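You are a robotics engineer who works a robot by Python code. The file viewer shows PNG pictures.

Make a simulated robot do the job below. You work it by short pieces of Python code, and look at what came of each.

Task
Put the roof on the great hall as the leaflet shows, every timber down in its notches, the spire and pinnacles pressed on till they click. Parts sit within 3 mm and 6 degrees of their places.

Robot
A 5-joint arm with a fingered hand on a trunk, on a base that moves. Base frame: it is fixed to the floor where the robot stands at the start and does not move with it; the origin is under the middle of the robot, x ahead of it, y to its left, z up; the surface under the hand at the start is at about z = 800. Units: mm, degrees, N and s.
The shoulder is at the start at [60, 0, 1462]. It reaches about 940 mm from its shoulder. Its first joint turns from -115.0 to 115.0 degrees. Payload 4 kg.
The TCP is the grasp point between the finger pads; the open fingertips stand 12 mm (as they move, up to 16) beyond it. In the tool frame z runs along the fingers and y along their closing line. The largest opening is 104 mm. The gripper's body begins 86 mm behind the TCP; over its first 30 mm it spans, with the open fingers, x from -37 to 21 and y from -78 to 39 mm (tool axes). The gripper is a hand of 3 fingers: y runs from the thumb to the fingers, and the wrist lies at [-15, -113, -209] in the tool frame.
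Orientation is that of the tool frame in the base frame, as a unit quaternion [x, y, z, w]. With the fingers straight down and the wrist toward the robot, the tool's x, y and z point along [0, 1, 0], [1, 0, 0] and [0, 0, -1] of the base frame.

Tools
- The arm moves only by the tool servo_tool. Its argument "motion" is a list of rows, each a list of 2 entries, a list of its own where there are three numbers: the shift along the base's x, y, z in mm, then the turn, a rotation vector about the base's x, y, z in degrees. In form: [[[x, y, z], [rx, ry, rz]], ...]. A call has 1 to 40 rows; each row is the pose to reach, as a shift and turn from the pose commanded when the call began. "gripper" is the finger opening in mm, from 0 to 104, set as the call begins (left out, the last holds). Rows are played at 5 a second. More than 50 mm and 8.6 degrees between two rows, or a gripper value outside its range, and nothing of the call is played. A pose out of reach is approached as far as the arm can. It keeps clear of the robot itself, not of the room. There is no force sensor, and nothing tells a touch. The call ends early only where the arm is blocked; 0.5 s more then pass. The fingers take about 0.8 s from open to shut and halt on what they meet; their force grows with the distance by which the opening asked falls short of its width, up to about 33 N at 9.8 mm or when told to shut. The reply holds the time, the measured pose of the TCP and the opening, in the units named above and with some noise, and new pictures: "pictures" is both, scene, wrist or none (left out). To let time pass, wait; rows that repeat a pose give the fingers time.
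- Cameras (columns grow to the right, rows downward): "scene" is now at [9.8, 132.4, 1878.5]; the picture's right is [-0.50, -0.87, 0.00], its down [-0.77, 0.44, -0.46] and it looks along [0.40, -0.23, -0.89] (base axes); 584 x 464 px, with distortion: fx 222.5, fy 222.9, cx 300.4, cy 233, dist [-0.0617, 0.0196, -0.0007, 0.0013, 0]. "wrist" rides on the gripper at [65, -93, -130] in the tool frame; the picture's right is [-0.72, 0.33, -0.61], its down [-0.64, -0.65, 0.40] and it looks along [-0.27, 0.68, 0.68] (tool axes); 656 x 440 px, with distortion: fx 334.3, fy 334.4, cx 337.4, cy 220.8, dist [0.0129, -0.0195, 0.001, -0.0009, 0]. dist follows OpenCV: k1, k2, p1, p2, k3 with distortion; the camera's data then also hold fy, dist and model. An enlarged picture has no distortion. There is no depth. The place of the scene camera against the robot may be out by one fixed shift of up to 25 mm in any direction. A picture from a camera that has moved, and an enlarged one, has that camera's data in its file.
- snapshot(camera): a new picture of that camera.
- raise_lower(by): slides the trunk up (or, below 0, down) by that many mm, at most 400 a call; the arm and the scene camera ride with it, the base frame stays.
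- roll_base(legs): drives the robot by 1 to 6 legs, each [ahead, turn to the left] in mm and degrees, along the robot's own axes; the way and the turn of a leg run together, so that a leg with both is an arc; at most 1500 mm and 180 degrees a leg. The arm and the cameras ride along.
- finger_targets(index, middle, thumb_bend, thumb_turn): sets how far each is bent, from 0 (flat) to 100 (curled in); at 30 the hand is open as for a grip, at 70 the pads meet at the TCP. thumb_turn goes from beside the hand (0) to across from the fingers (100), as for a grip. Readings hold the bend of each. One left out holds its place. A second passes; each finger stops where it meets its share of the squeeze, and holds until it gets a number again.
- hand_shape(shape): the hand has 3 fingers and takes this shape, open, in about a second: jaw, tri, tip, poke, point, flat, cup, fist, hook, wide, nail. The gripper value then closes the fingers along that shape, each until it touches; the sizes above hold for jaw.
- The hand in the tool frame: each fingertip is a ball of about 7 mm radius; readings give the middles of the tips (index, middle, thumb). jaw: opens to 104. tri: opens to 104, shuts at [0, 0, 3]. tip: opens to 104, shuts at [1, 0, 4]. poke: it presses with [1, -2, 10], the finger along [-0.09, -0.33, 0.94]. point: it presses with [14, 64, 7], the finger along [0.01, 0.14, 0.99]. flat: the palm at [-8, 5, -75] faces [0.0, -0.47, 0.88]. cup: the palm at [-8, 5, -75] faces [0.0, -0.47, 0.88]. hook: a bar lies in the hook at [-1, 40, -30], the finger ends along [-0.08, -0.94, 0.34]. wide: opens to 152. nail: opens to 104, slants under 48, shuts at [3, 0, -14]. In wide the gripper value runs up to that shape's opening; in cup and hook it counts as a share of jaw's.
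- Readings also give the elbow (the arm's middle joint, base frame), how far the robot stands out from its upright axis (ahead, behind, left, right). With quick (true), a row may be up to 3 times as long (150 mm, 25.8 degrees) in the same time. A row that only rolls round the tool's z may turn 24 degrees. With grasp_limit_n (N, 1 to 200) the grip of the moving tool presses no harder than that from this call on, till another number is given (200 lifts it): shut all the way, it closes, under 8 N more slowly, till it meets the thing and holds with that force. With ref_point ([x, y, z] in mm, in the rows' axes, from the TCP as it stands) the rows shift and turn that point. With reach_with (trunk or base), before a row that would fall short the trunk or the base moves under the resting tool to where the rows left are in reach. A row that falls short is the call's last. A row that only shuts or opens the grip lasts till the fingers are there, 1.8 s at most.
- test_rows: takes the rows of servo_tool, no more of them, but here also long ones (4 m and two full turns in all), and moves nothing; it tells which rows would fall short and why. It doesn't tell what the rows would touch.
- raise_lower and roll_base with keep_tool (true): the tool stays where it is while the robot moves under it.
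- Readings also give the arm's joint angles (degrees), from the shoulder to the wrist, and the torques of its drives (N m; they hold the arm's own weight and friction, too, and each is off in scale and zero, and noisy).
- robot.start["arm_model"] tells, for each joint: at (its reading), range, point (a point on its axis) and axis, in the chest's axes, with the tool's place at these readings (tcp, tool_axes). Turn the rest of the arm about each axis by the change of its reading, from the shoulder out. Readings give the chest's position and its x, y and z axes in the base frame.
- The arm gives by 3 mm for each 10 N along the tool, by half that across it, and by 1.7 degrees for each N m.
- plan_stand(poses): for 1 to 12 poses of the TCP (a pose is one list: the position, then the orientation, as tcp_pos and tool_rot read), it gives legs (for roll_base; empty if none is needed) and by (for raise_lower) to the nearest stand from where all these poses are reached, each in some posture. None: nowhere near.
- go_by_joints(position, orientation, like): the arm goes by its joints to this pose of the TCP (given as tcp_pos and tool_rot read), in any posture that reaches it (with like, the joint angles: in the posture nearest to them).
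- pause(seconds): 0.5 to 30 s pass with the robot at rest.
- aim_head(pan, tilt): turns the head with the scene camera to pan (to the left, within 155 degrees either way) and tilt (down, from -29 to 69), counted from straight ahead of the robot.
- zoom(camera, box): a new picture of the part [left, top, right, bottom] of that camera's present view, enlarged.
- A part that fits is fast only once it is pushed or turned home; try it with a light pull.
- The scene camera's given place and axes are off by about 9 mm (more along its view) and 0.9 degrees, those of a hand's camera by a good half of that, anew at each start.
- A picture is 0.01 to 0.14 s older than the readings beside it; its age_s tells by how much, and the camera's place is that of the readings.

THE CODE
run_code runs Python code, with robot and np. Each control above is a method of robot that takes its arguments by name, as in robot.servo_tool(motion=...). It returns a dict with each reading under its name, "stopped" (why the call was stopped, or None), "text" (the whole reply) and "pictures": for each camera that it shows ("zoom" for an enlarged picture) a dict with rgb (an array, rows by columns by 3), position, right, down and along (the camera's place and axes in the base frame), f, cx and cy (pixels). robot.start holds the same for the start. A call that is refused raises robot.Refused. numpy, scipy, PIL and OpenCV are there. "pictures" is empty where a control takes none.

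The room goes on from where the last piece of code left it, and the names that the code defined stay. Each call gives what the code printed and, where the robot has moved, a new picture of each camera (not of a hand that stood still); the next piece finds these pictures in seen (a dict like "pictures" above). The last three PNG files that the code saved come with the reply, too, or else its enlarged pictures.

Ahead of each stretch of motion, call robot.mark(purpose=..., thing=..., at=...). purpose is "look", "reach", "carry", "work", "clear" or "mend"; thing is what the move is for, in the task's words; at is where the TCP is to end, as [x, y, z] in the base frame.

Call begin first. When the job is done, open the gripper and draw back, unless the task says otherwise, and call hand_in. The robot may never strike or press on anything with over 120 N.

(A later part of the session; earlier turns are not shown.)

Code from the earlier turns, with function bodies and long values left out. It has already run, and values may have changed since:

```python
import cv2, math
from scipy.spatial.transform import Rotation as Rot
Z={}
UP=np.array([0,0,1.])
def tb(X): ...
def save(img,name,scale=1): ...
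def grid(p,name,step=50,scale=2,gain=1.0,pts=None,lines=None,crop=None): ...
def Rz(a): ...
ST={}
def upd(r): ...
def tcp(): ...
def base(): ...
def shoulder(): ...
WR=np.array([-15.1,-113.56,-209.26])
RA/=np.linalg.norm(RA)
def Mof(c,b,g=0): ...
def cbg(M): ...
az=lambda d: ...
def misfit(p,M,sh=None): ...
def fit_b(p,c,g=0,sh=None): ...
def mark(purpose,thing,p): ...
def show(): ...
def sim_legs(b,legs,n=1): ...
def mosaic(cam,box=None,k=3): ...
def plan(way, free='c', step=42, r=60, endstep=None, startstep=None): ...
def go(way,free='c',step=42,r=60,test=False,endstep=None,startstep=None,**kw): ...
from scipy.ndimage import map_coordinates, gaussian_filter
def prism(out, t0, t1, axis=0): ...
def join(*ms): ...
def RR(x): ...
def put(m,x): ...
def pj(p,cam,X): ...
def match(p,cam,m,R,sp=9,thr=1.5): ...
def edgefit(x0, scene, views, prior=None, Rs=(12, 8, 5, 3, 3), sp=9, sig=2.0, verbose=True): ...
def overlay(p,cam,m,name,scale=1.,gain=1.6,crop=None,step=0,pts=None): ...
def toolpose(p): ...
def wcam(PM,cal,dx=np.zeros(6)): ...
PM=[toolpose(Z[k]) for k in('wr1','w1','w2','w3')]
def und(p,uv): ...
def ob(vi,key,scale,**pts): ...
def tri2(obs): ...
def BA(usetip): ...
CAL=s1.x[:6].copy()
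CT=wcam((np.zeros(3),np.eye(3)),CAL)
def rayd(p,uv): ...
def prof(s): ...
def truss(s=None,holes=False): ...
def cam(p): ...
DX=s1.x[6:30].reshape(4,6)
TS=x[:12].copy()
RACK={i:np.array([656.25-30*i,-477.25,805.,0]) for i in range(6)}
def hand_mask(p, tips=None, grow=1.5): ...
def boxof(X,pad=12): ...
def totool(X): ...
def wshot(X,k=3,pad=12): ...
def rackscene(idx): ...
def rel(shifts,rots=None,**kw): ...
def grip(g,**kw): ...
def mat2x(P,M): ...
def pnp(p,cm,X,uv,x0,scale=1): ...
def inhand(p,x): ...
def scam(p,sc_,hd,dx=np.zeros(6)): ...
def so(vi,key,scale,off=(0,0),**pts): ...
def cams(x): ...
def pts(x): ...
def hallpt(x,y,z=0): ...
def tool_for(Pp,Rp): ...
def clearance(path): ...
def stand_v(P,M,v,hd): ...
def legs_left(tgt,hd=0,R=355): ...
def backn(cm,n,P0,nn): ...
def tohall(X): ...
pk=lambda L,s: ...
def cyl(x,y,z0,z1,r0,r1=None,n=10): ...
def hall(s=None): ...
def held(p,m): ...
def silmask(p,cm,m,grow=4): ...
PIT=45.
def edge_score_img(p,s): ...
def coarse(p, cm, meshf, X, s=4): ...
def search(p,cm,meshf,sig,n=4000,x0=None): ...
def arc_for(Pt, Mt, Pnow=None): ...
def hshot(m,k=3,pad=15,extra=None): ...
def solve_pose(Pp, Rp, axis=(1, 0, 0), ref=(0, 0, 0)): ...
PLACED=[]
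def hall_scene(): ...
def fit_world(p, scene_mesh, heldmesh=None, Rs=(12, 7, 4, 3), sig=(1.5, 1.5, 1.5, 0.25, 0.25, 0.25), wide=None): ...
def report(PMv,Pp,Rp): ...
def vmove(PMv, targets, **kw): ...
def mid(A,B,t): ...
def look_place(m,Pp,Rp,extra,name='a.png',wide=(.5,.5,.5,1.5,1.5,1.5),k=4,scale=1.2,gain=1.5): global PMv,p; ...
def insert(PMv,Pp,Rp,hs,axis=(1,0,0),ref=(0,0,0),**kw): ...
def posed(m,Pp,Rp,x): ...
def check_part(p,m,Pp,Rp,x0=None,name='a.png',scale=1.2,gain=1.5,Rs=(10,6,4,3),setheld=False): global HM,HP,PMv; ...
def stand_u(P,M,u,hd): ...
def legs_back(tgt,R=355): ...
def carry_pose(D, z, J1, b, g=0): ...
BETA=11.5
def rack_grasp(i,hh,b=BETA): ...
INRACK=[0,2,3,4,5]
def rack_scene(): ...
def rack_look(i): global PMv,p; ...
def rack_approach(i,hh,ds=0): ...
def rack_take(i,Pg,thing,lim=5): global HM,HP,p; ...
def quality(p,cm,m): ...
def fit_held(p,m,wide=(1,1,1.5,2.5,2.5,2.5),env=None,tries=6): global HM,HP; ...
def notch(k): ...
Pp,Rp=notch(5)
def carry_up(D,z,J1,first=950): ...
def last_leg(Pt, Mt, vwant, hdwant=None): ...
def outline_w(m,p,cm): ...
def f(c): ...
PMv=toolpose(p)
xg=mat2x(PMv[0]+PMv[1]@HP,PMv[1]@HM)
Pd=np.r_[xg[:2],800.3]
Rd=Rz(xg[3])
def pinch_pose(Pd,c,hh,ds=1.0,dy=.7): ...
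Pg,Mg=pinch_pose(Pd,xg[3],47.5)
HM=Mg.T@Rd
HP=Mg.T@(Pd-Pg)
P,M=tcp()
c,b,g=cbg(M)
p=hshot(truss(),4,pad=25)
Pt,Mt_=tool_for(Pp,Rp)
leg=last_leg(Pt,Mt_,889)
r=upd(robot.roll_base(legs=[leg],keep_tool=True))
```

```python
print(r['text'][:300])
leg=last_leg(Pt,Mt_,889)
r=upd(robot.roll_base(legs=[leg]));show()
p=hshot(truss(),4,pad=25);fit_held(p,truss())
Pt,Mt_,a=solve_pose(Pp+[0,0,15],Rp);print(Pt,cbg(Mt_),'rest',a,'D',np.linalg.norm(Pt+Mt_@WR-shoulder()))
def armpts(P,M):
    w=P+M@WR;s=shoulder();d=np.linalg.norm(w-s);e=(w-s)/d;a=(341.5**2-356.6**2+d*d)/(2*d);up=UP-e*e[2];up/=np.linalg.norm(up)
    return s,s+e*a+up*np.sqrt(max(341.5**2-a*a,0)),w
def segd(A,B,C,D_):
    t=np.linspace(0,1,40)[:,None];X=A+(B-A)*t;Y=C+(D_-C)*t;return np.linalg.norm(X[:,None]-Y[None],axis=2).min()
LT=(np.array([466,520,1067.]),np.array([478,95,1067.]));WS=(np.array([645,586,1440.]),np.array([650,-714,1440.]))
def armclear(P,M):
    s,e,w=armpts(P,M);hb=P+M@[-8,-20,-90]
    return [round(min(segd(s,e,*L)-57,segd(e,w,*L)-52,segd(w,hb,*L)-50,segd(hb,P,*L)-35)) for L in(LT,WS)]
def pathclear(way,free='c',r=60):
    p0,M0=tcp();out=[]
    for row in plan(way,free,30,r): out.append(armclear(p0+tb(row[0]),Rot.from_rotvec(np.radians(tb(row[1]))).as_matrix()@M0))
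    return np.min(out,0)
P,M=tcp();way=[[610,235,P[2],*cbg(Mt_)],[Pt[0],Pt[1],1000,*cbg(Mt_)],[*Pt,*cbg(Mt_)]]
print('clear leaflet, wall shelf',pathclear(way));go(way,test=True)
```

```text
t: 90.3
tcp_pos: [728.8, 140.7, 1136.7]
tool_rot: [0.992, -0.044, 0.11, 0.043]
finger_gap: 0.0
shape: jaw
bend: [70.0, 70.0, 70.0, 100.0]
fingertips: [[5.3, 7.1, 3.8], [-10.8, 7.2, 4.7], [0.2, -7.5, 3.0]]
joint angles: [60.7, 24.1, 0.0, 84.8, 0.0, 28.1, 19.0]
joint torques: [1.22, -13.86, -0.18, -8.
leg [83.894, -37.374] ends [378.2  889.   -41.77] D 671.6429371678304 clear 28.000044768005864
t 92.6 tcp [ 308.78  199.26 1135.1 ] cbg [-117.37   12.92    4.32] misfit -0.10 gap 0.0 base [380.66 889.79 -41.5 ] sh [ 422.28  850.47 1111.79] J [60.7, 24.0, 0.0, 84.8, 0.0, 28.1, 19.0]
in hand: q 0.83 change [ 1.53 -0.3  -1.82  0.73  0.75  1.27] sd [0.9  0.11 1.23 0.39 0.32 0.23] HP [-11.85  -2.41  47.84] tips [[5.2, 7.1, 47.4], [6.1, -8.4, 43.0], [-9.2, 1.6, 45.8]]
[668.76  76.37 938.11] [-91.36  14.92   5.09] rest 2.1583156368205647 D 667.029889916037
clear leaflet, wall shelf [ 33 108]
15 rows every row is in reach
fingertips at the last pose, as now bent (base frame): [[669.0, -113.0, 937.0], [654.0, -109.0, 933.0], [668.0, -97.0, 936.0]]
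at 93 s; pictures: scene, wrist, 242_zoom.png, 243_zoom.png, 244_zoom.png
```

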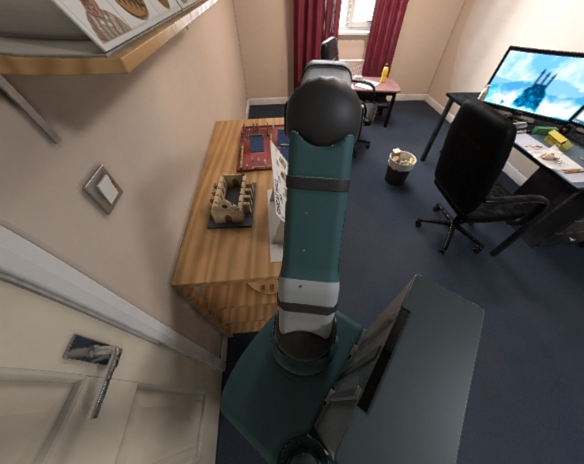

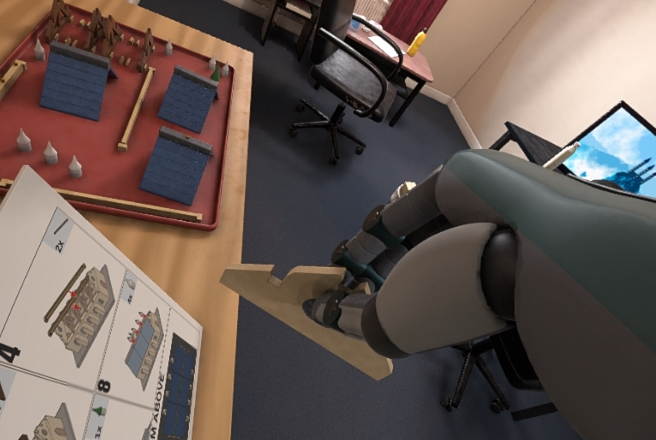

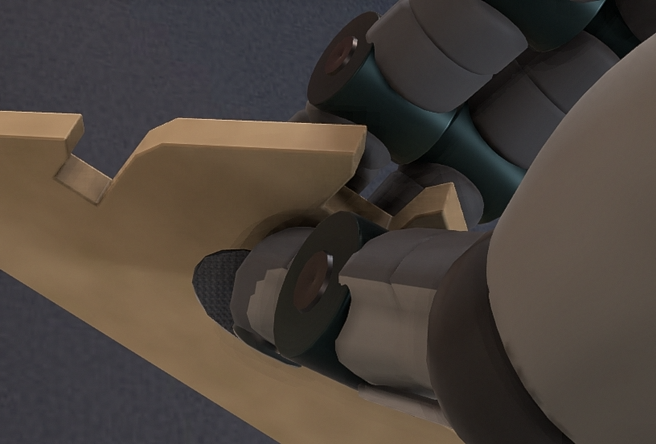

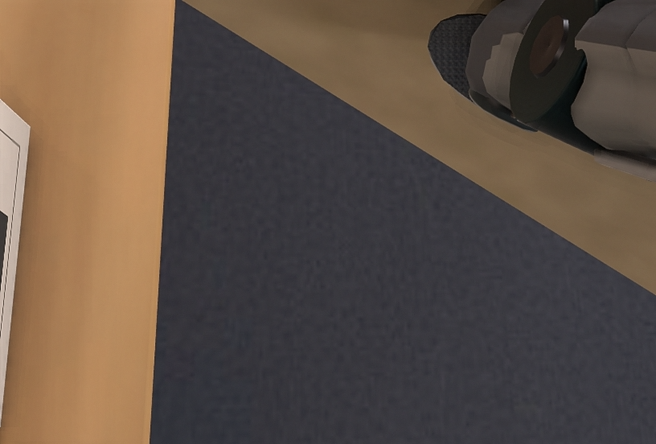

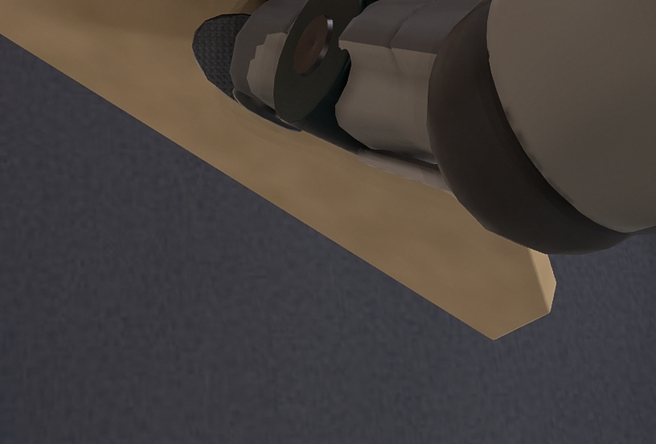

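```python
Z['w6']=mosaic('wrist',[0,10,250,240],4);grid(Z['w6'],'b.png',scale=1.15,step=100,gain=1.3)
p=hshot(truss(),5,pad=15)
def fit_held2(p,m,mid=None,**kw):
    # like fit_held, then refined with the part's middle plane held near the middle between the pads
    global HP,HM
    fit_held(p,m,**kw);c=-HP@HM+np.array([0,0,3.])@HM
    def sc(x): return ((m[0]-c)@Rot.from_rotvec(np.radians(x[3:])).as_matrix().T+c+x[:3])@HM.T+HP,m[1],m[2]
    x,sd=edgefit(np.zeros(6),sc,[(p,lambda x:CT)],prior=lambda x:np.r_[x/[3,3,3,10,10,10],(c[0]-x[0]-mid)/.15],Rs=(8,5,3,3),sp=5)
    q=quality(p,CT,sc(x));R=Rot.from_rotvec(np.radians(x[3:])).as_matrix();HP=HP+HM@(c+x[:3]-R@c);HM=HM@R
    print(' with pads: q %.2f'%q,x,sd,'tips',((np.array(p['st']['fingertips'])-HP)@HM).round(1).tolist())
fit_held2(p,truss(),mid=0.);overlay(p,CT,(truss()[0]@HM.T+HP,*truss()[1:]),'a.png',1.2)
Pt,Mt_,a=solve_pose(Pp+[0,0,15],Rp);print(Pt,cbg(Mt_),'rest',a)
```

```text
in hand: q 0.79 change [ 0.98 -0.19 -1.27  0.41  0.35  0.25] sd [0.76 0.13 0.99 0.33 0.26 0.2 ] HP [-12.02  -1.81  49.18] tips [[4.2, 7.3, 48.7], [5.1, -8.2, 44.4], [-10.2, 1.9, 47.0]]
fit: [(407, 412, 0.41)]
 with pads: q 0.74 [-2.62  0.5   3.33 -1.09 -0.87 -0.6 ] [0.15 0.05 0.2  0.11 0.07 0.08] tips [[6.8, 6.9, 45.3], [7.7, -8.5, 40.7], [-7.6, 1.4, 43.7]]
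[669.49  74.72 935.99] [-90.95  14.43   4.56] rest 0.9727490068860393
at 93 s; pictures: b.png, a.png
```

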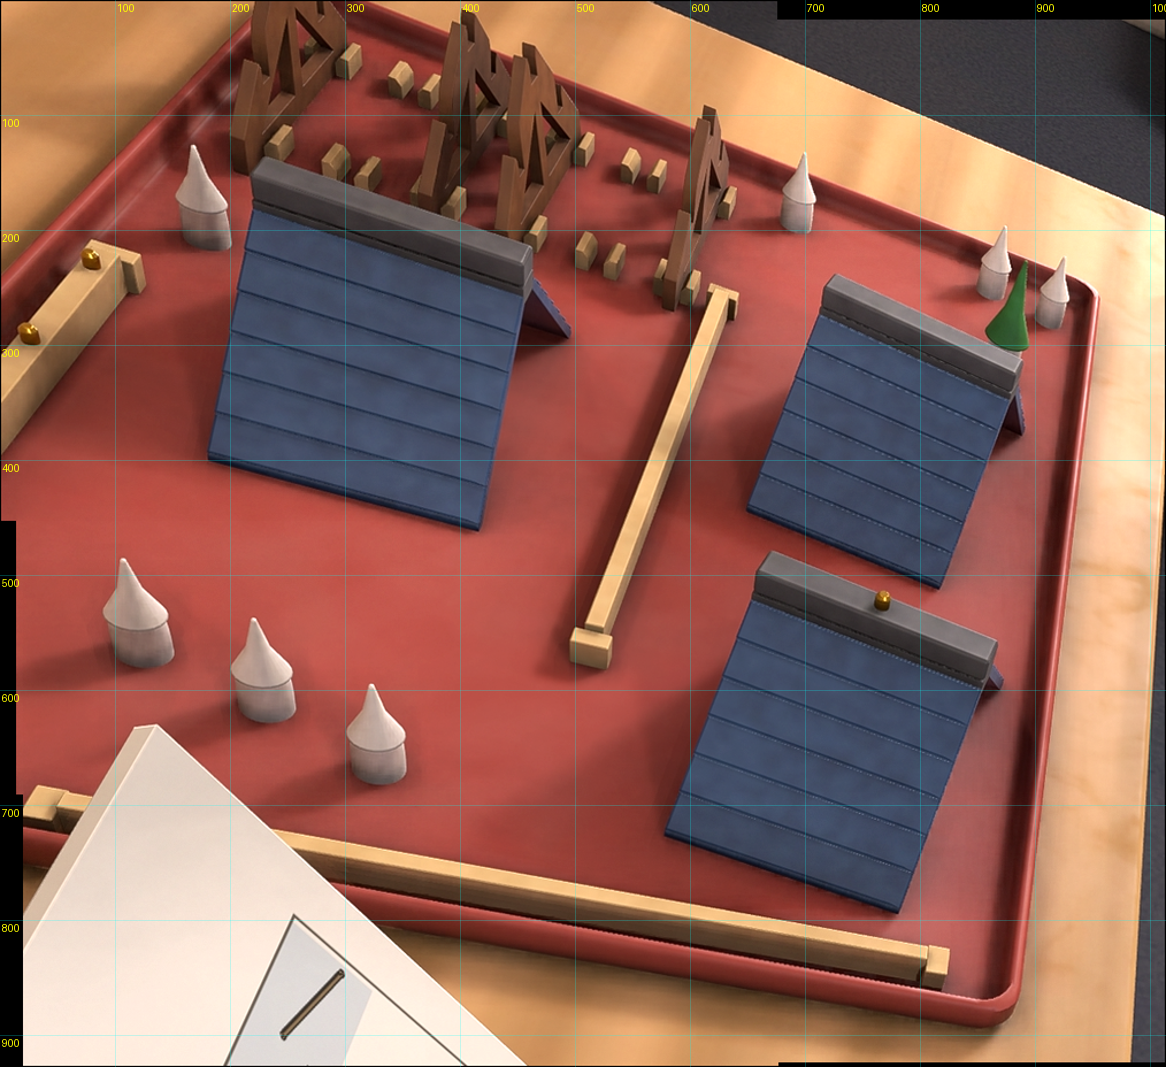

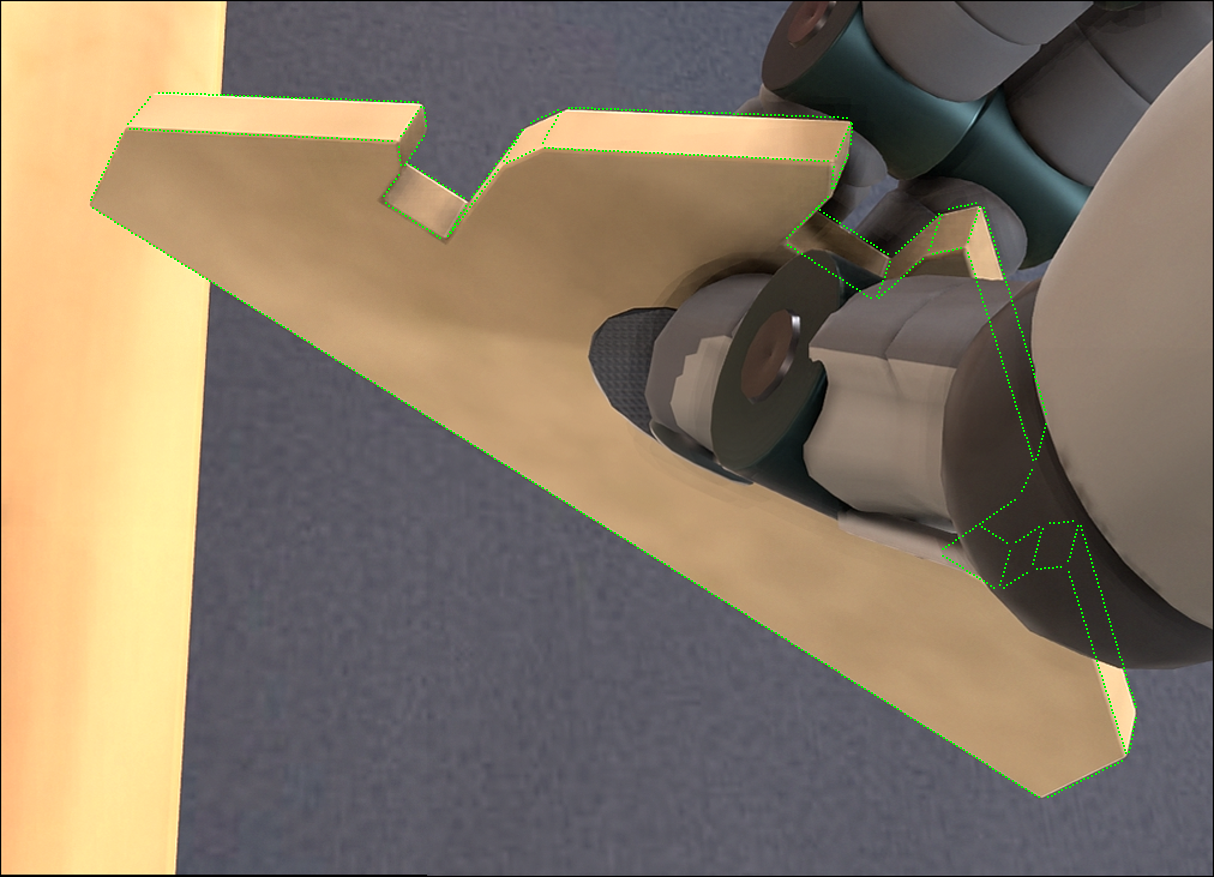

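```python
def hand_mask(p,tips=None,grow=.6):
    tips=np.array(tips if tips is not None else p['st']['fingertips']);m=np.zeros(p['rgb'].shape[:2],np.uint8)
    def cap(a,b,ra,rb):
        for t in np.linspace(0,1,14):
            c=np.array(a)*(1-t)+np.array(b)*t;z=(c-CT[0])@CT[1][2];u=pj(p,CT,c[None])[0]
            cv2.circle(m,(int(u[0]),int(u[1])),int((ra*(1-t)+rb*t+grow)*p['f']/z),1,-1)
    t=tips[2];k=(t[1]+16)/45;ip=t+[0,-12-k*18,-22];cap(t,ip,8,10.5);mc=np.array([0,-33+(t[1]+16)*.45,-47]);cap(ip,mc,10,11);cap(mc+[0,0,-5],[-2,-28,-85],14.5,19)
    poly=np.array([[440,160],[455,148],[500,152],[660,205],[660,445],[600,445],[545,385],[515,320],[440,215]],float)
    cv2.fillPoly(m,[np.round((poly-[337.4,220.8])/334.3*p['f']+[p['cx'],p['cy']]).astype(np.int32)],1)
    mt=m.copy()
    for t in tips[:2]: cap(t,t+[1.5,5,-17],7,8.5);cap(t+[1.5,5,-17],t+[3,15,-39],8.5,9.5);cap(t+[3,15,-39],[t[0]*1.3,22,-80],10,11)
    rgb=gaussian_filter(p['rgb'].astype(np.float32),(1.5,1.5,0));warm=(rgb[...,0]-rgb[...,2])/(rgb.max(2)+8)>.3
    warm=cv2.dilate(cv2.morphologyEx(warm.astype(np.uint8),cv2.MORPH_OPEN,np.ones((7,7),np.uint8)),np.ones((9,9),np.uint8))>0
    return (mt>0)|((m>0)&~warm)
p['mask']=hand_mask(p);img=p['rgb'].astype(float)*1.6;img[p['mask']]=img[p['mask']]*.6+[0,70,0];save(np.clip(img,0,255).astype(np.uint8),'b.png',1.1)
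fit_held(p,truss());overlay(p,CT,(truss()[0]@HM.T+HP,*truss()[1:]),'a.png',1.2)
Pt,Mt_,a=solve_pose(Pp+[0,0,15],Rp);print(Pt,cbg(Mt_),'rest',a)
```

```text
in hand: q 0.73 change [ 0.18 -0.04 -0.39  0.13 -0.05  0.05] sd [0.1  0.03 0.13 0.06 0.06 0.04] HP [-11.68  -3.23  46.01] tips [[6.6, 7.0, 45.7], [7.5, -8.5, 41.1], [-7.8, 1.4, 44.1]]
[669.41  74.9  936.38] [-91.01  14.46   4.51] rest 1.1292084151249644
at 93 s; pictures: b.png, a.png
```

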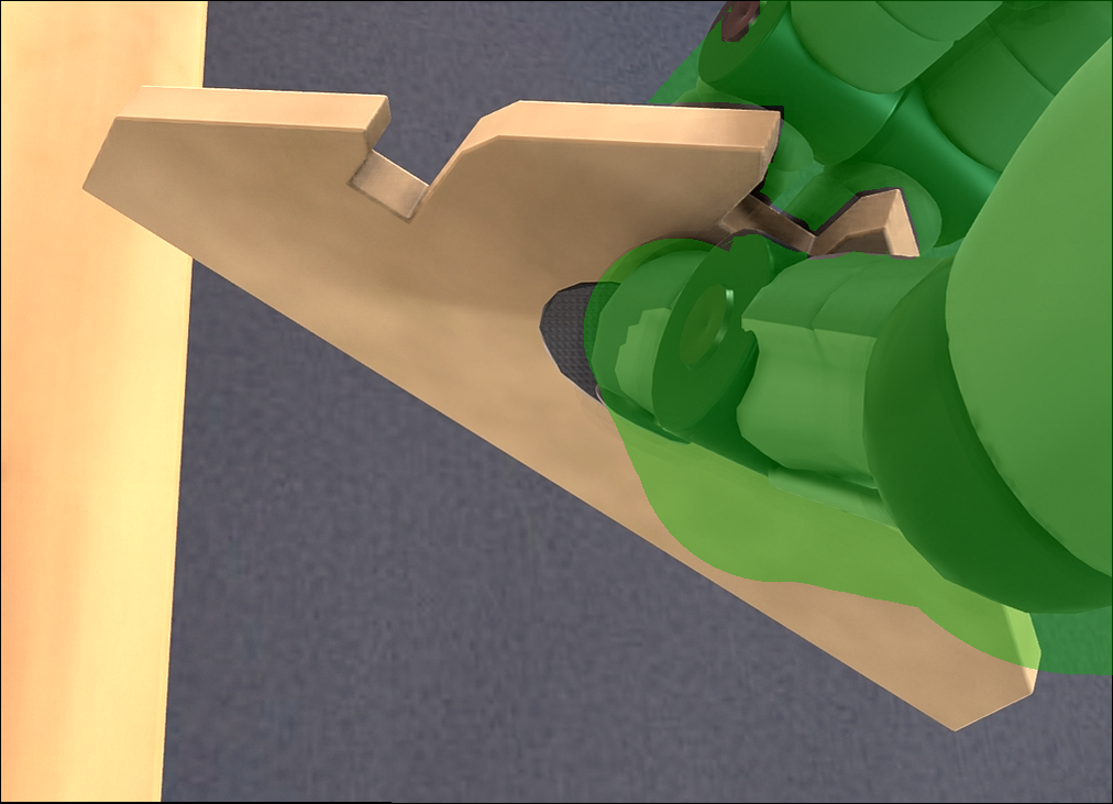

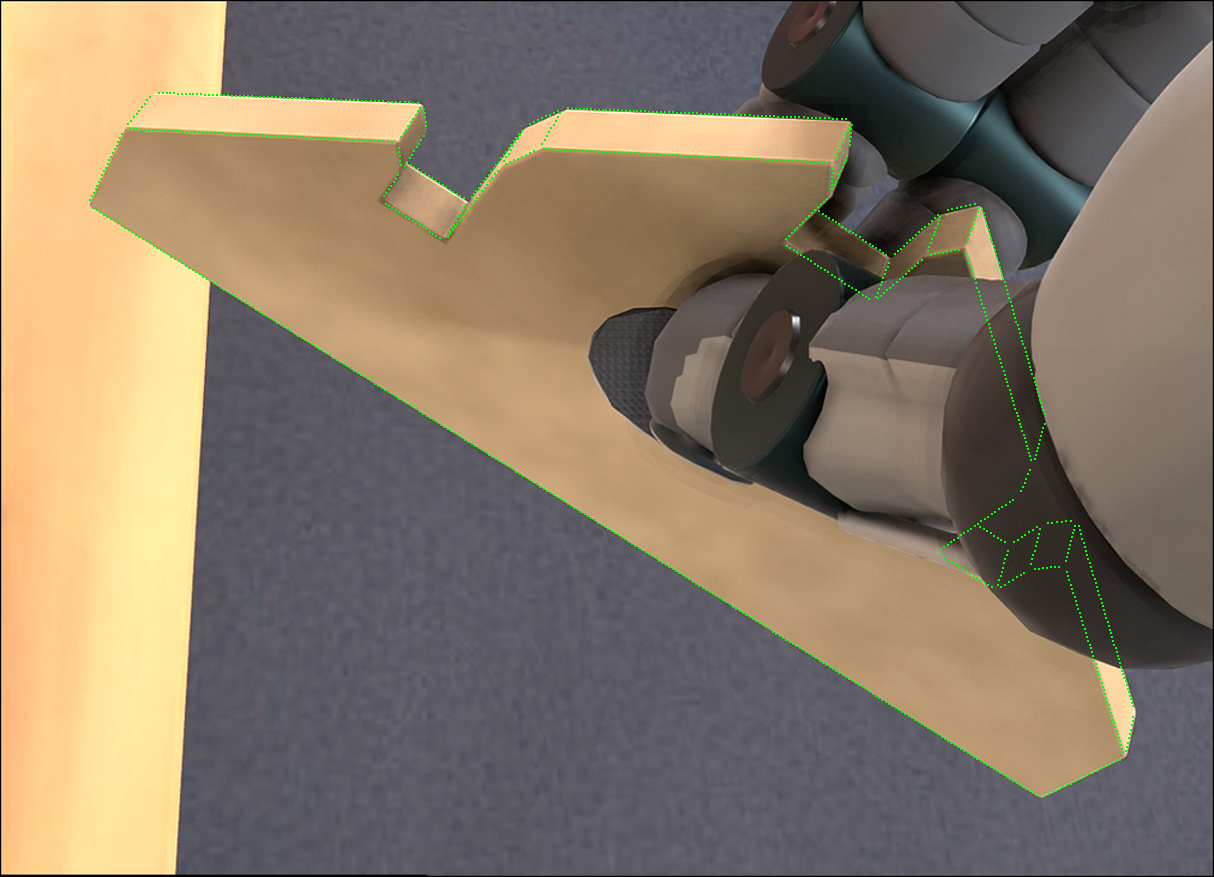

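```python
P,M=tcp();way=[[620,235,P[2],*cbg(Mt_)],[Pt[0],Pt[1],1000,*cbg(Mt_)],[*Pt,*cbg(Mt_)]]
print(pathclear(way))
r=go(way,step=46,endstep=8)
def EXk(k): return [hallpt(x,y) for x in(-62,62,80) for y in((2.5-k)*PIT+25,max(-122,(2.5-k)*PIT-75))]
d=look_place(truss(),Pp,Rp,EXk(5))
```

```text
[ 33 103]
t 96.0 tcp [668.65  74.71 937.8 ] cbg [-90.95  14.46   4.44] misfit 0.17 gap 0.0 base [380.54 889.86 -41.5 ] sh [ 422.21  850.78 1111.8 ] J [32.8, 66.1, 0.0, 44.3, 0.0, 26.1, 21.0]
in hand: q 0.77 change [-0.3   0.08 -0.33 -0.27 -1.89  2.74] sd [0.17 0.05 0.22 0.1  0.09 0.06] HP [-11.88  -2.02  46.35] tips [[6.5, 6.6, 45.9], [7.2, -8.9, 41.1], [-8.0, 0.4, 43.7]]
fit: [(865, 866, 0.26)]
tool corr [ 1.18  0.4  -0.58  0.14 -0.12  0.13] sd [0.04 0.08 0.05 0.06 0.03 0.03]
part - place (part axes): shift [ 0.97  1.42 15.57] turn [ 0.89 -1.68  2.89]
at 96 s; pictures: scene, wrist, a.png
```

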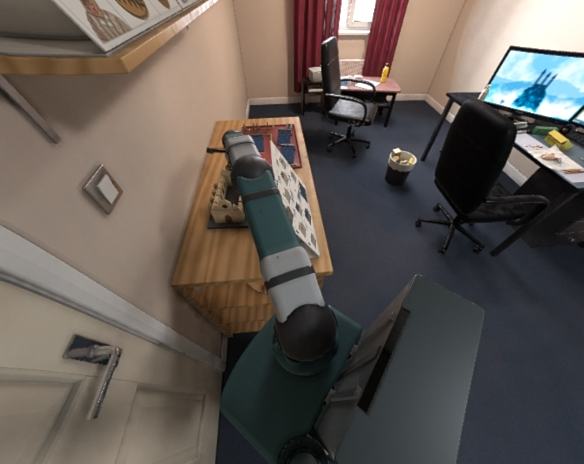

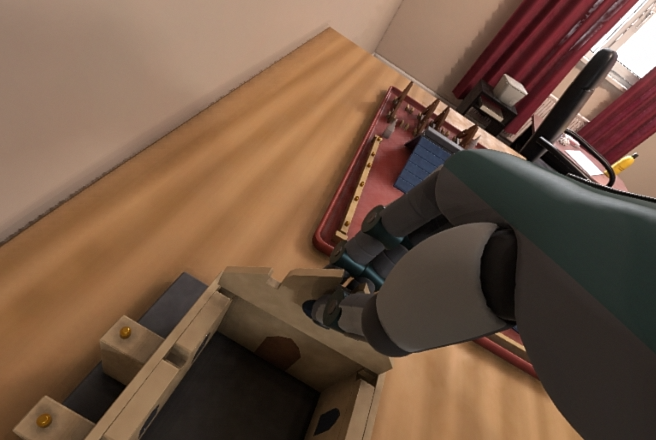

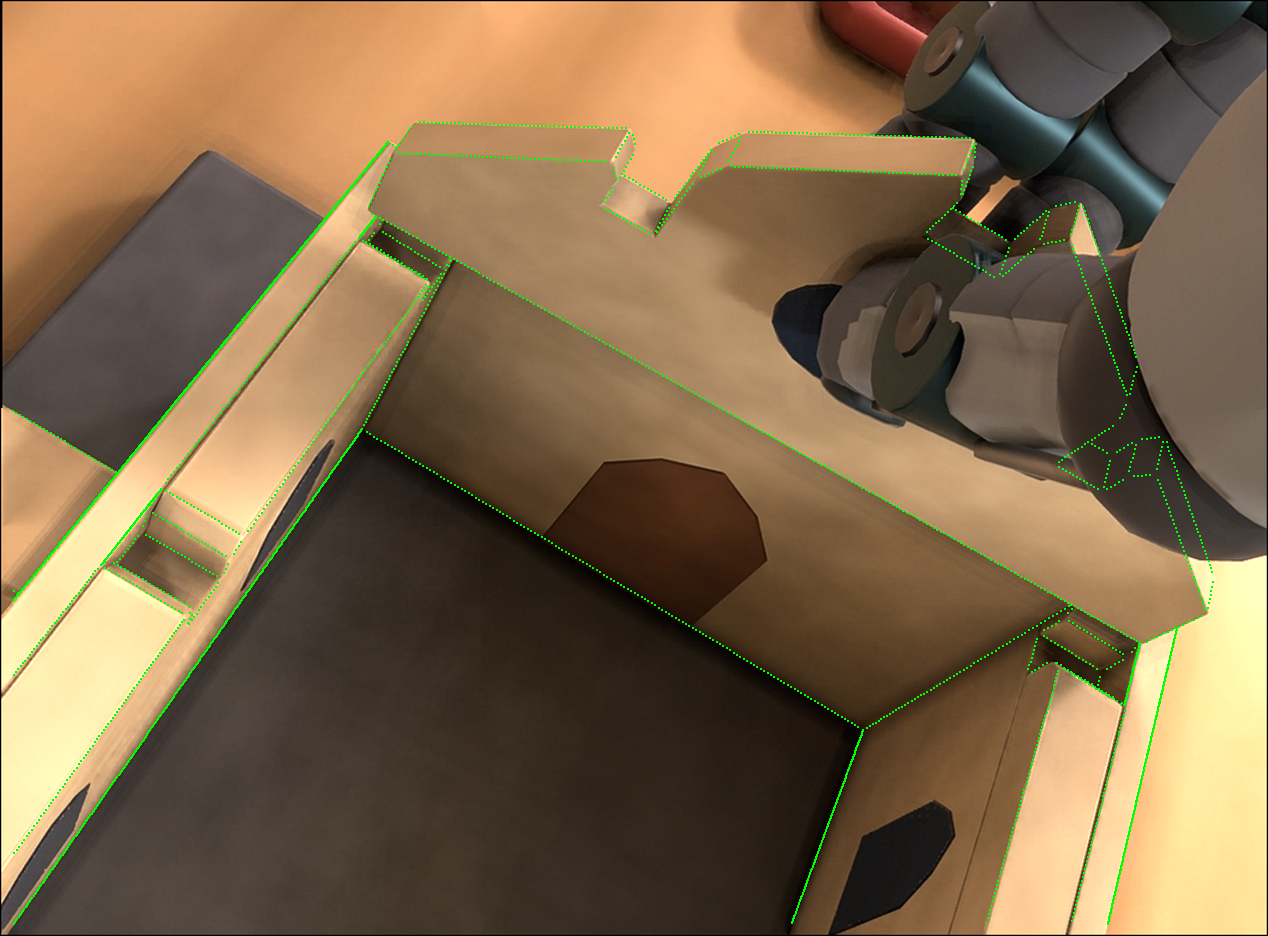

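```python
r=insert(PMv,Pp,Rp@Rz(.35),[15,13.5,11,7,3.5,2])
p=hshot(truss(),4,pad=12,extra=EXk(5));Pn,Rn=PMv[0],PMv[1]
y=check_part(p,truss(),Pp,Rp,[0,0,2,2.3,0,.3],setheld=True,Rs=(16,10,6,4,3))
```

```text
target [668.29  74.57 921.68] [-93.43  15.94   2.55] rest turn 2.33
t 97.5 tcp [667.8   75.92 924.  ] cbg [-93.37  16.07   2.71] misfit 0.20 gap 0.0 base [380.56 889.76 -41.5 ] sh [ 422.24  850.68 1111.79] J [33.0, 67.5, 0.0, 43.6, 0.0, 26.4, 24.1]
fit: [(854, 854, 0.33)]
fit: [(287, 291, 0.34)]
tool corr [ 0.13 -0.51  0.38  0.11 -0.04  0.06] | part - place: shift [-0.03  0.23  2.33] turn [ 2.48 -0.12  0.33] sd [0.13 0.08 0.27 0.12 0.1  0.08]
at 98 s; pictures: scene, wrist, a.png
```

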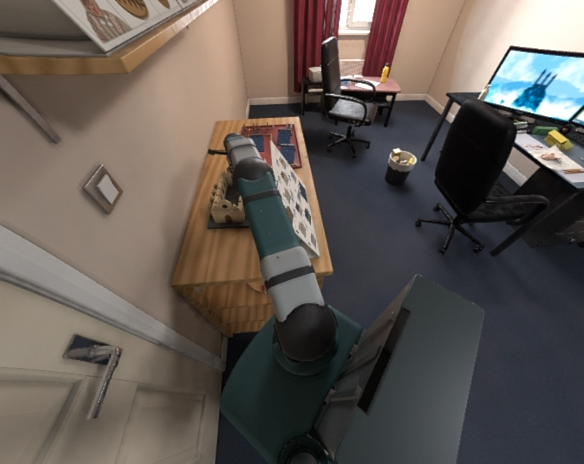

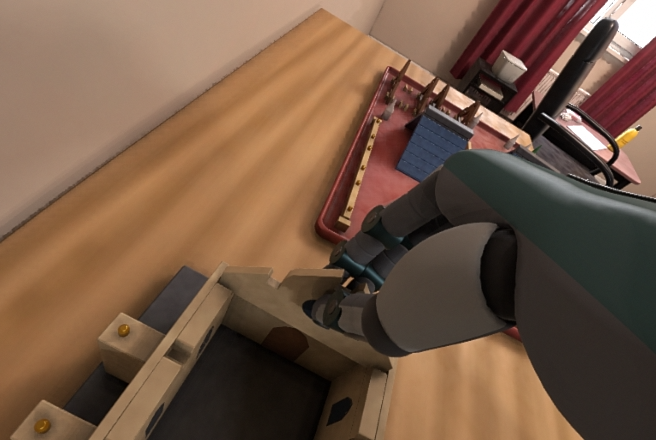

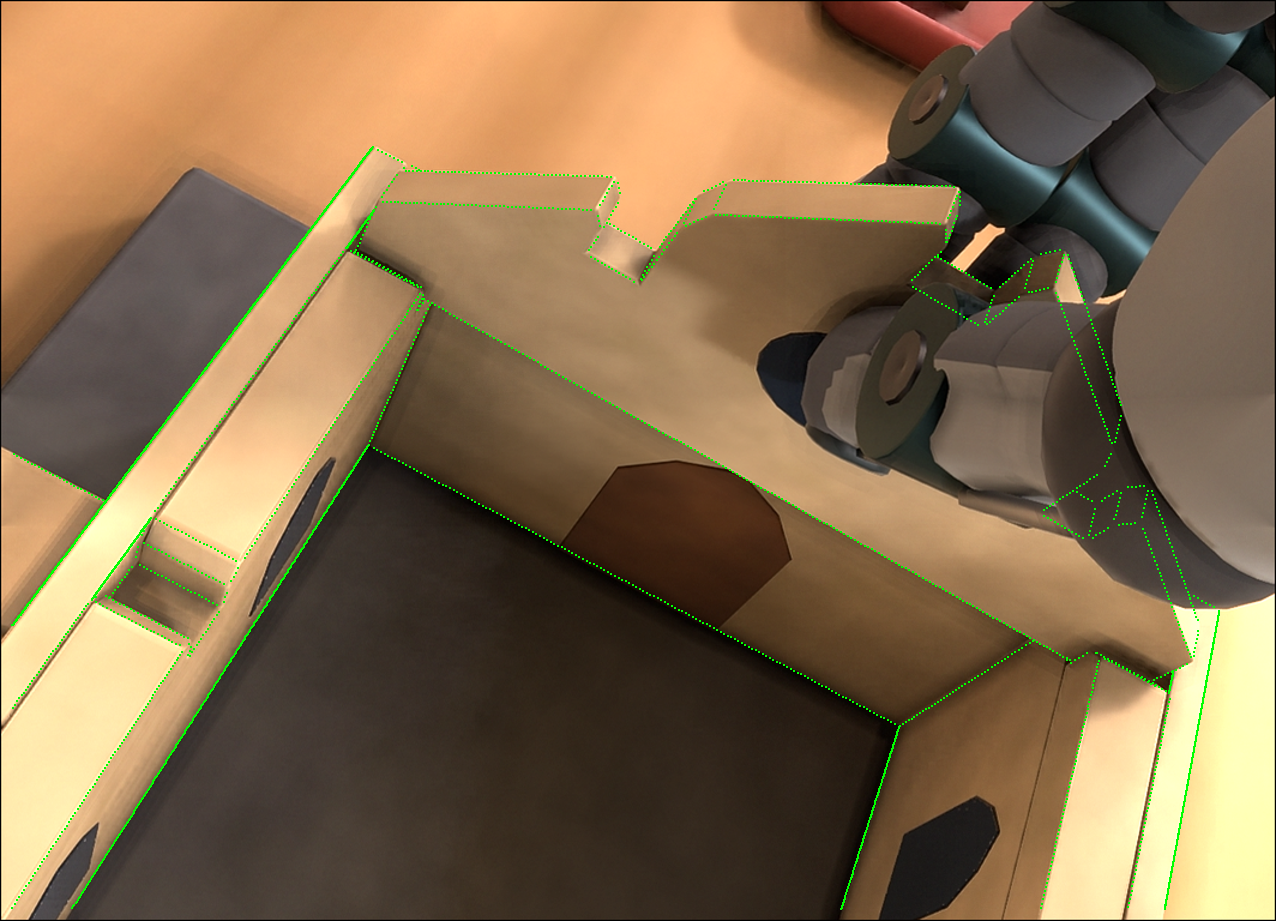

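```python
def release(thing,up=50,g=14,down=0):
    mark('clear',thing,tcp()[0]+[0,0,up])
    return rel([[0,0,-down],[0,0,-down],[0,0,4],[0,0,up*.4],[0,0,up*.8],[0,0,up]],gripper=g)
r=release('second gable',55,down=.8)
p=wshot(np.r_[posed(truss(),Pp,Rp,np.zeros(6))[0],EXk(5)],4)
y=check_part(p,truss(),Pp,Rp)
```

```text
t 99.8 tcp [667.05  75.61 980.5 ] cbg [-93.48  16.07   2.69] misfit 0.14 gap 12.7 base [380.56 889.76 -41.5 ] sh [ 422.24  850.68 1111.79] J [33.0, 63.6, 0.0, 41.9, 0.0, 32.0, 24.1]
fit: [(557, 564, 0.24)]
fit: [(270, 274, 0.37)]
tool corr [ 0.11 -0.29 -0.   -0.01 -0.13  0.05] | part - place: shift [-0.21 -0.53 -0.04] turn [-0.15 -0.07  0.07] sd [0.13 0.1  0.32 0.14 0.1  0.09]
at 100 s; pictures: scene, wrist, a.png
```

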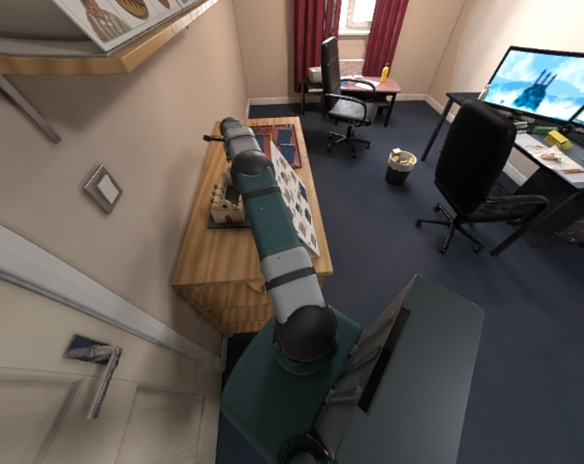

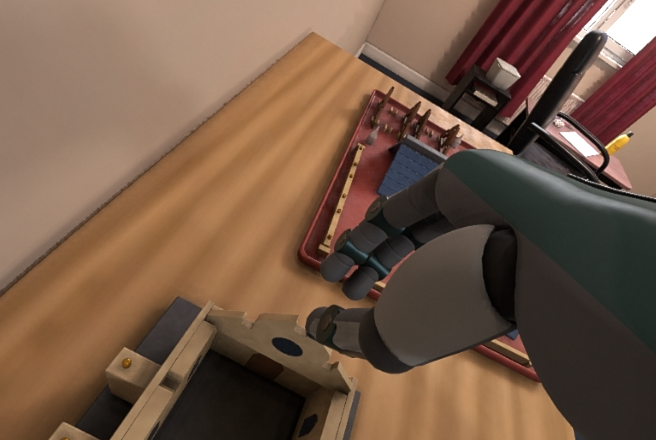

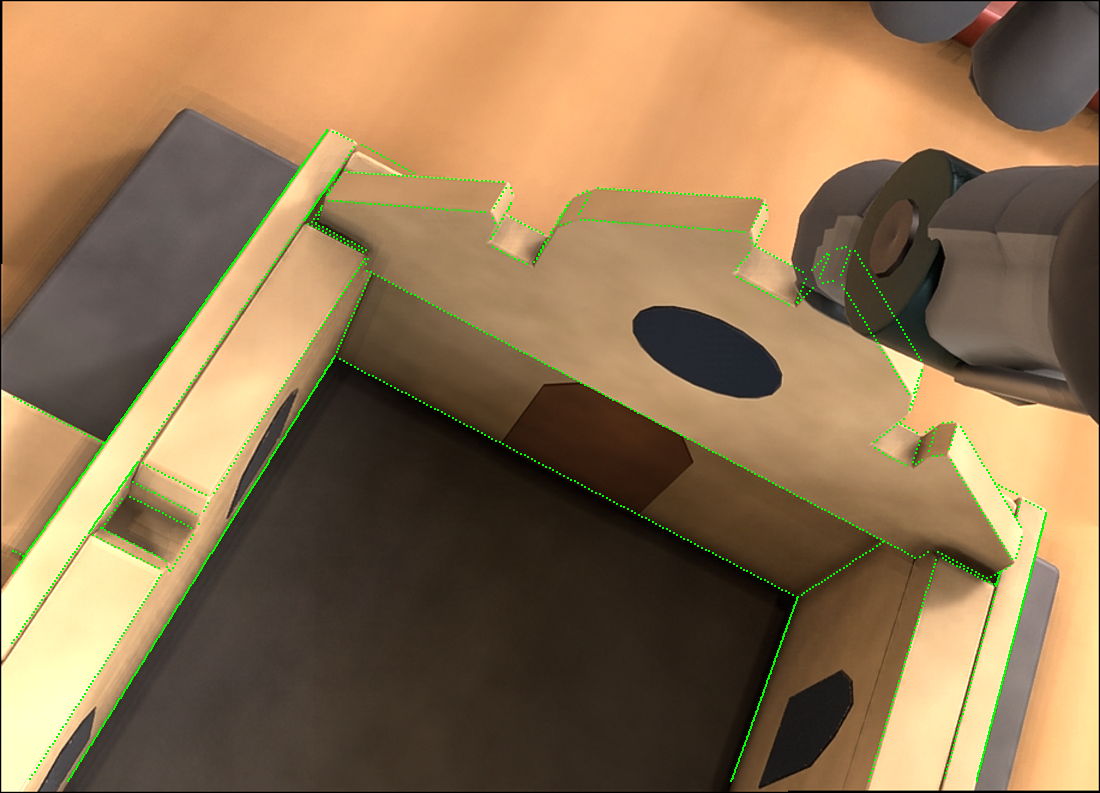

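```python
PLACED.append(posed(truss(),Pp,Rp,y))
def go_back(i,thing,hh=48):
    Pg,Mg=rack_grasp(i,hh);tgt,D=stand_u(Pg,Mg,-50,90);legs=legs_back(tgt);print(legs,'clear',clearance(sim_legs(base(),legs,20)))
    Pc,Mc=carry_pose(min(D,540),1115,90-az(Mg@RA)-(6 if base()[2]<-15 else -1),BETA);P,M=tcp()
    way=[[*Pc,*cbg(Mc)]]
    if Pc[0]<620: way=[[min(P[0],650),P[1]+(Pc[1]-P[1])*.75,1115,*cbg(Mc)]]+way
    cl=pathclear(way);print(Pc,'arm clear',cl)
    if min(cl)<15: return None
    mark('reach',thing,Pg)
    r=go(way,free='c',step=48,gripper=12)
    r=upd(robot.roll_base(legs=legs));show()
    if r['stopped']: return None
    return rack_approach(i,hh)
res=go_back(5,'first truss')
```

```text
[[-82.598, 41.5], [-557.633, 90.0], [-1274.449, 0.0]] clear 28.761131829062606
[ 240.59  296.99 1115.  ] arm clear [13 94]
at 100 s; pictures: none, as the robot has not moved
```

```python
def armclear(P,M):
    s,e,w=armpts(P,M);hb=P+M@[-8,-20,-90]
    return [round(min(segd(s,e,*L)-57,segd(e,w,*L)-52,segd(w,hb,*L)-50,segd(hb,P+M@[0,0,-22],*L)-35)) for L in(LT,WS)]
res=go_back(5,'first truss')
```

```text
[[-82.598, 41.5], [-557.633, 90.0], [-1274.449, 0.0]] clear 28.761131829062606
[ 240.59  296.99 1115.  ] arm clear [35 94]
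t 103.1 tcp [ 241.57  296.44 1112.5 ] cbg [-125.34   11.54    0.23] misfit 0.04 gap 11.1 base [380.56 889.76 -41.5 ] sh [ 422.31  850.81 1111.79] J [69.2, 14.5, 0.0, 100.8, 0.0, 26.0, 18.5]
t 115.5 tcp [ 471.07 -426.73 1113.9 ] cbg [ 5.36 11.43  0.29] misfit 0.20 gap 11.1 base [ -68.75 -711.55   89.1 ] sh [ -68.16 -648.51 1112.32] J [69.3, 14.4, 0.0, 100.7, 0.0, 26.1, 18.4]
t 117.4 tcp [ 506.45 -476.49  889.2 ] cbg [-0.08 11.04 -0.12] misfit -0.00 gap 11.1 base [ -68.68 -711.43   89.1 ] sh [ -68.23 -648.12 1112.3 ] J [74.9, 38.0, 0.0, 106.1, 0.0, -2.3, 17.9]
fit: [(127, 145, 0.32)]
tool corr [ 0.54  0.24 -0.43  0.01  0.02 -0.02] sd [0.25 0.16 0.47 0.09 0.08 0.08]
off [ 1.17  0.93 32.12] [-0.09 11.03 -0.2 ]
at 117 s; pictures: scene, wrist, a.png
```

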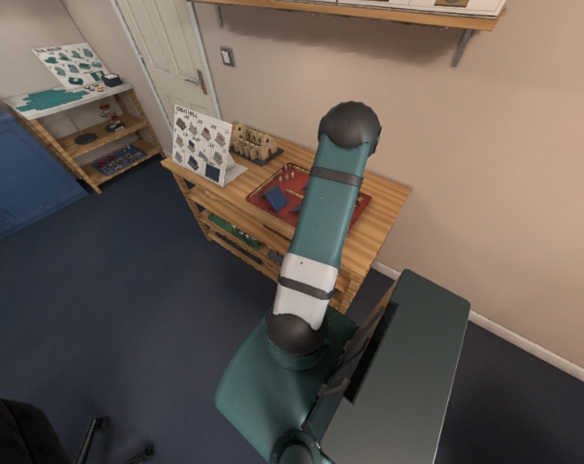

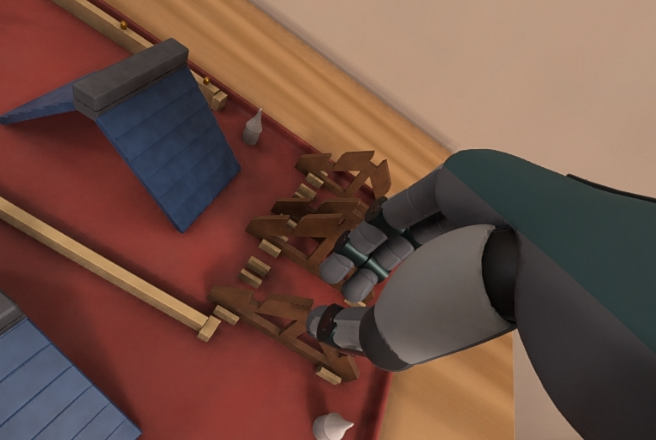

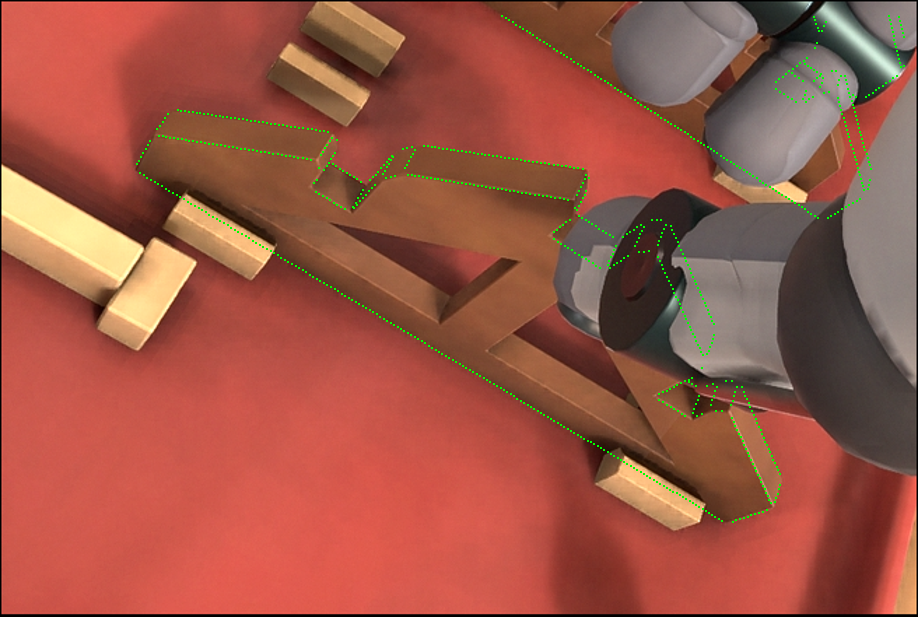

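```python
def frame(hp=(4.6,10.,43.4,40.)):
    a,z0,z1,b=hp;o=truss();t=TS[9]/2;n=len(o[0])//2
    hs=[prism([[sg*a,z0],[sg*a,z1],[sg*b,z0]],-t,t) for sg in(1,-1)];m=join(o,*[(v,e,f[2:]) for v,e,f in hs]);F=list(m[2])
    for k in(0,1):
        ring=F[k]+[F[k][0]]
        for j in(0,1): s0=2*n+6*j+3*k;ring+=[s0,s0+1,s0+2,s0,F[k][0]]
        F[k]=ring
    return m[0],m[1],F
cm=cam(Z['w1r']);c1=wcam(PM[1],CAL,DX[1])
xh,sd=edgefit([4.6,10,43.4,40,0,0],lambda x:put(frame(x[:4]),RACK[5]+[0,x[4],x[5],0]),[(Z['w1r'],lambda x:c1),(p,lambda x:wcam(PMv,CAL))],Rs=(6,4,3));print(xh)
FR=frame(xh[:4])
def rack_scene(): return join(*[put(FR,RACK[i]) for i in INRACK])
def take_truss(i,Pg,thing,J1,lim=12):
    global HP,HM,p
    d=Pg-PMv[0];r=rel([[d[0],d[1],d[2]*.3],[d[0],d[1],d[2]*.65],[d[0],d[1],d[2]*.9],d])
    r=grip(0,grasp_limit_n=lim)
    HM=PMv[1].T;HP=HM@(RACK[i][:3]-Pg);INRACK.remove(i)
    p=hshot(FR,4,pad=15);q=fit_held(p,FR,wide=None)
    if q<.45: overlay(p,CT,(FR[0]@HM.T+HP,*FR[1:]),'a.png',1.2,gain=2);return
    mark('carry',thing,hallpt(0,0,40))
    P,M=tcp();c,b,g=cbg(M);Pc,Mc=carry_pose(490,1145,J1,b,g)
    r=go([[P[0],P[1],960,c,b,g],[*Pc,*cbg(Mc)]],free='c',r=40,step=48,startstep=6)
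    p=hshot(FR,4,pad=15);fit_held(p,FR);overlay(p,CT,(FR[0]@HM.T+HP,*FR[1:]),'a.png',1.2,gain=2)
    print('tool angles for an upright part',cbg(HM.T))
take_truss(5,res[0]+[-.3,1.3,0],'first truss',66)
```

```text
fit: [(322, 333, 0.39), (224, 238, 0.41)]
[ 4.33  9.57 43.05 40.4  -0.23  0.1 ]
t 118.4 tcp [ 504.12 -478.17  856.5 ] cbg [-0.07 11.02 -0.28] misfit 0.18 gap 11.1 base [ -68.68 -711.43   89.1 ] sh [ -68.14 -648.09 1112.3 ] J [74.9, 41.9, 0.0, 106.0, 0.0, -6.1, 18.0]
t 119.3 tcp [ 504.24 -478.24  856.8 ] cbg [-0.08 11.04 -0.12] misfit 0.14 gap 0.0 base [ -68.68 -711.43   89.1 ] sh [ -68.04 -648.06 1112.3 ] J [74.9, 41.8, 0.0, 106.0, 0.0, -6.1, 18.0]
[[5.9, 7.3, 4.8], [-10.7, 7.4, 3.6], [0.3, -9.2, 3.9]] [69.0, 69.0, 70.0, 100.0]
in hand: q 0.66 change [-1.5   0.47 -2.4  -0.08 -2.83 -0.04] sd [0.2  0.09 0.34 0.11 0.1  0.08] HP [-10.91   1.35  52.02] tips [[8.6, 7.4, 49.2], [8.5, -9.1, 47.2], [-7.9, 1.7, 49.9]]
t 121.8 tcp [ 486.72 -382.86 1146.3 ] cbg [ 9.15 10.97 -0.04] misfit 0.17 gap 0.0 base [ -68.68 -711.43   89.1 ] sh [ -68.14 -648.09 1112.3 ] J [65.9, 18.4, 0.0, 89.5, 0.0, 33.7, 17.8]
in hand: q 0.72 change [ 1.5  -0.31  1.65  1.06  4.35 -1.1 ] sd [0.13 0.07 0.22 0.09 0.08 0.06] HP [-9.91 -1.06 50.43] tips [[6.4, 6.5, 48.1], [6.8, -9.6, 45.9], [-8.0, 1.3, 48.6]]
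tool angles for an upright part [ 1.03 10.02  1.3 ]
at 122 s; pictures: scene, wrist, a.png
```

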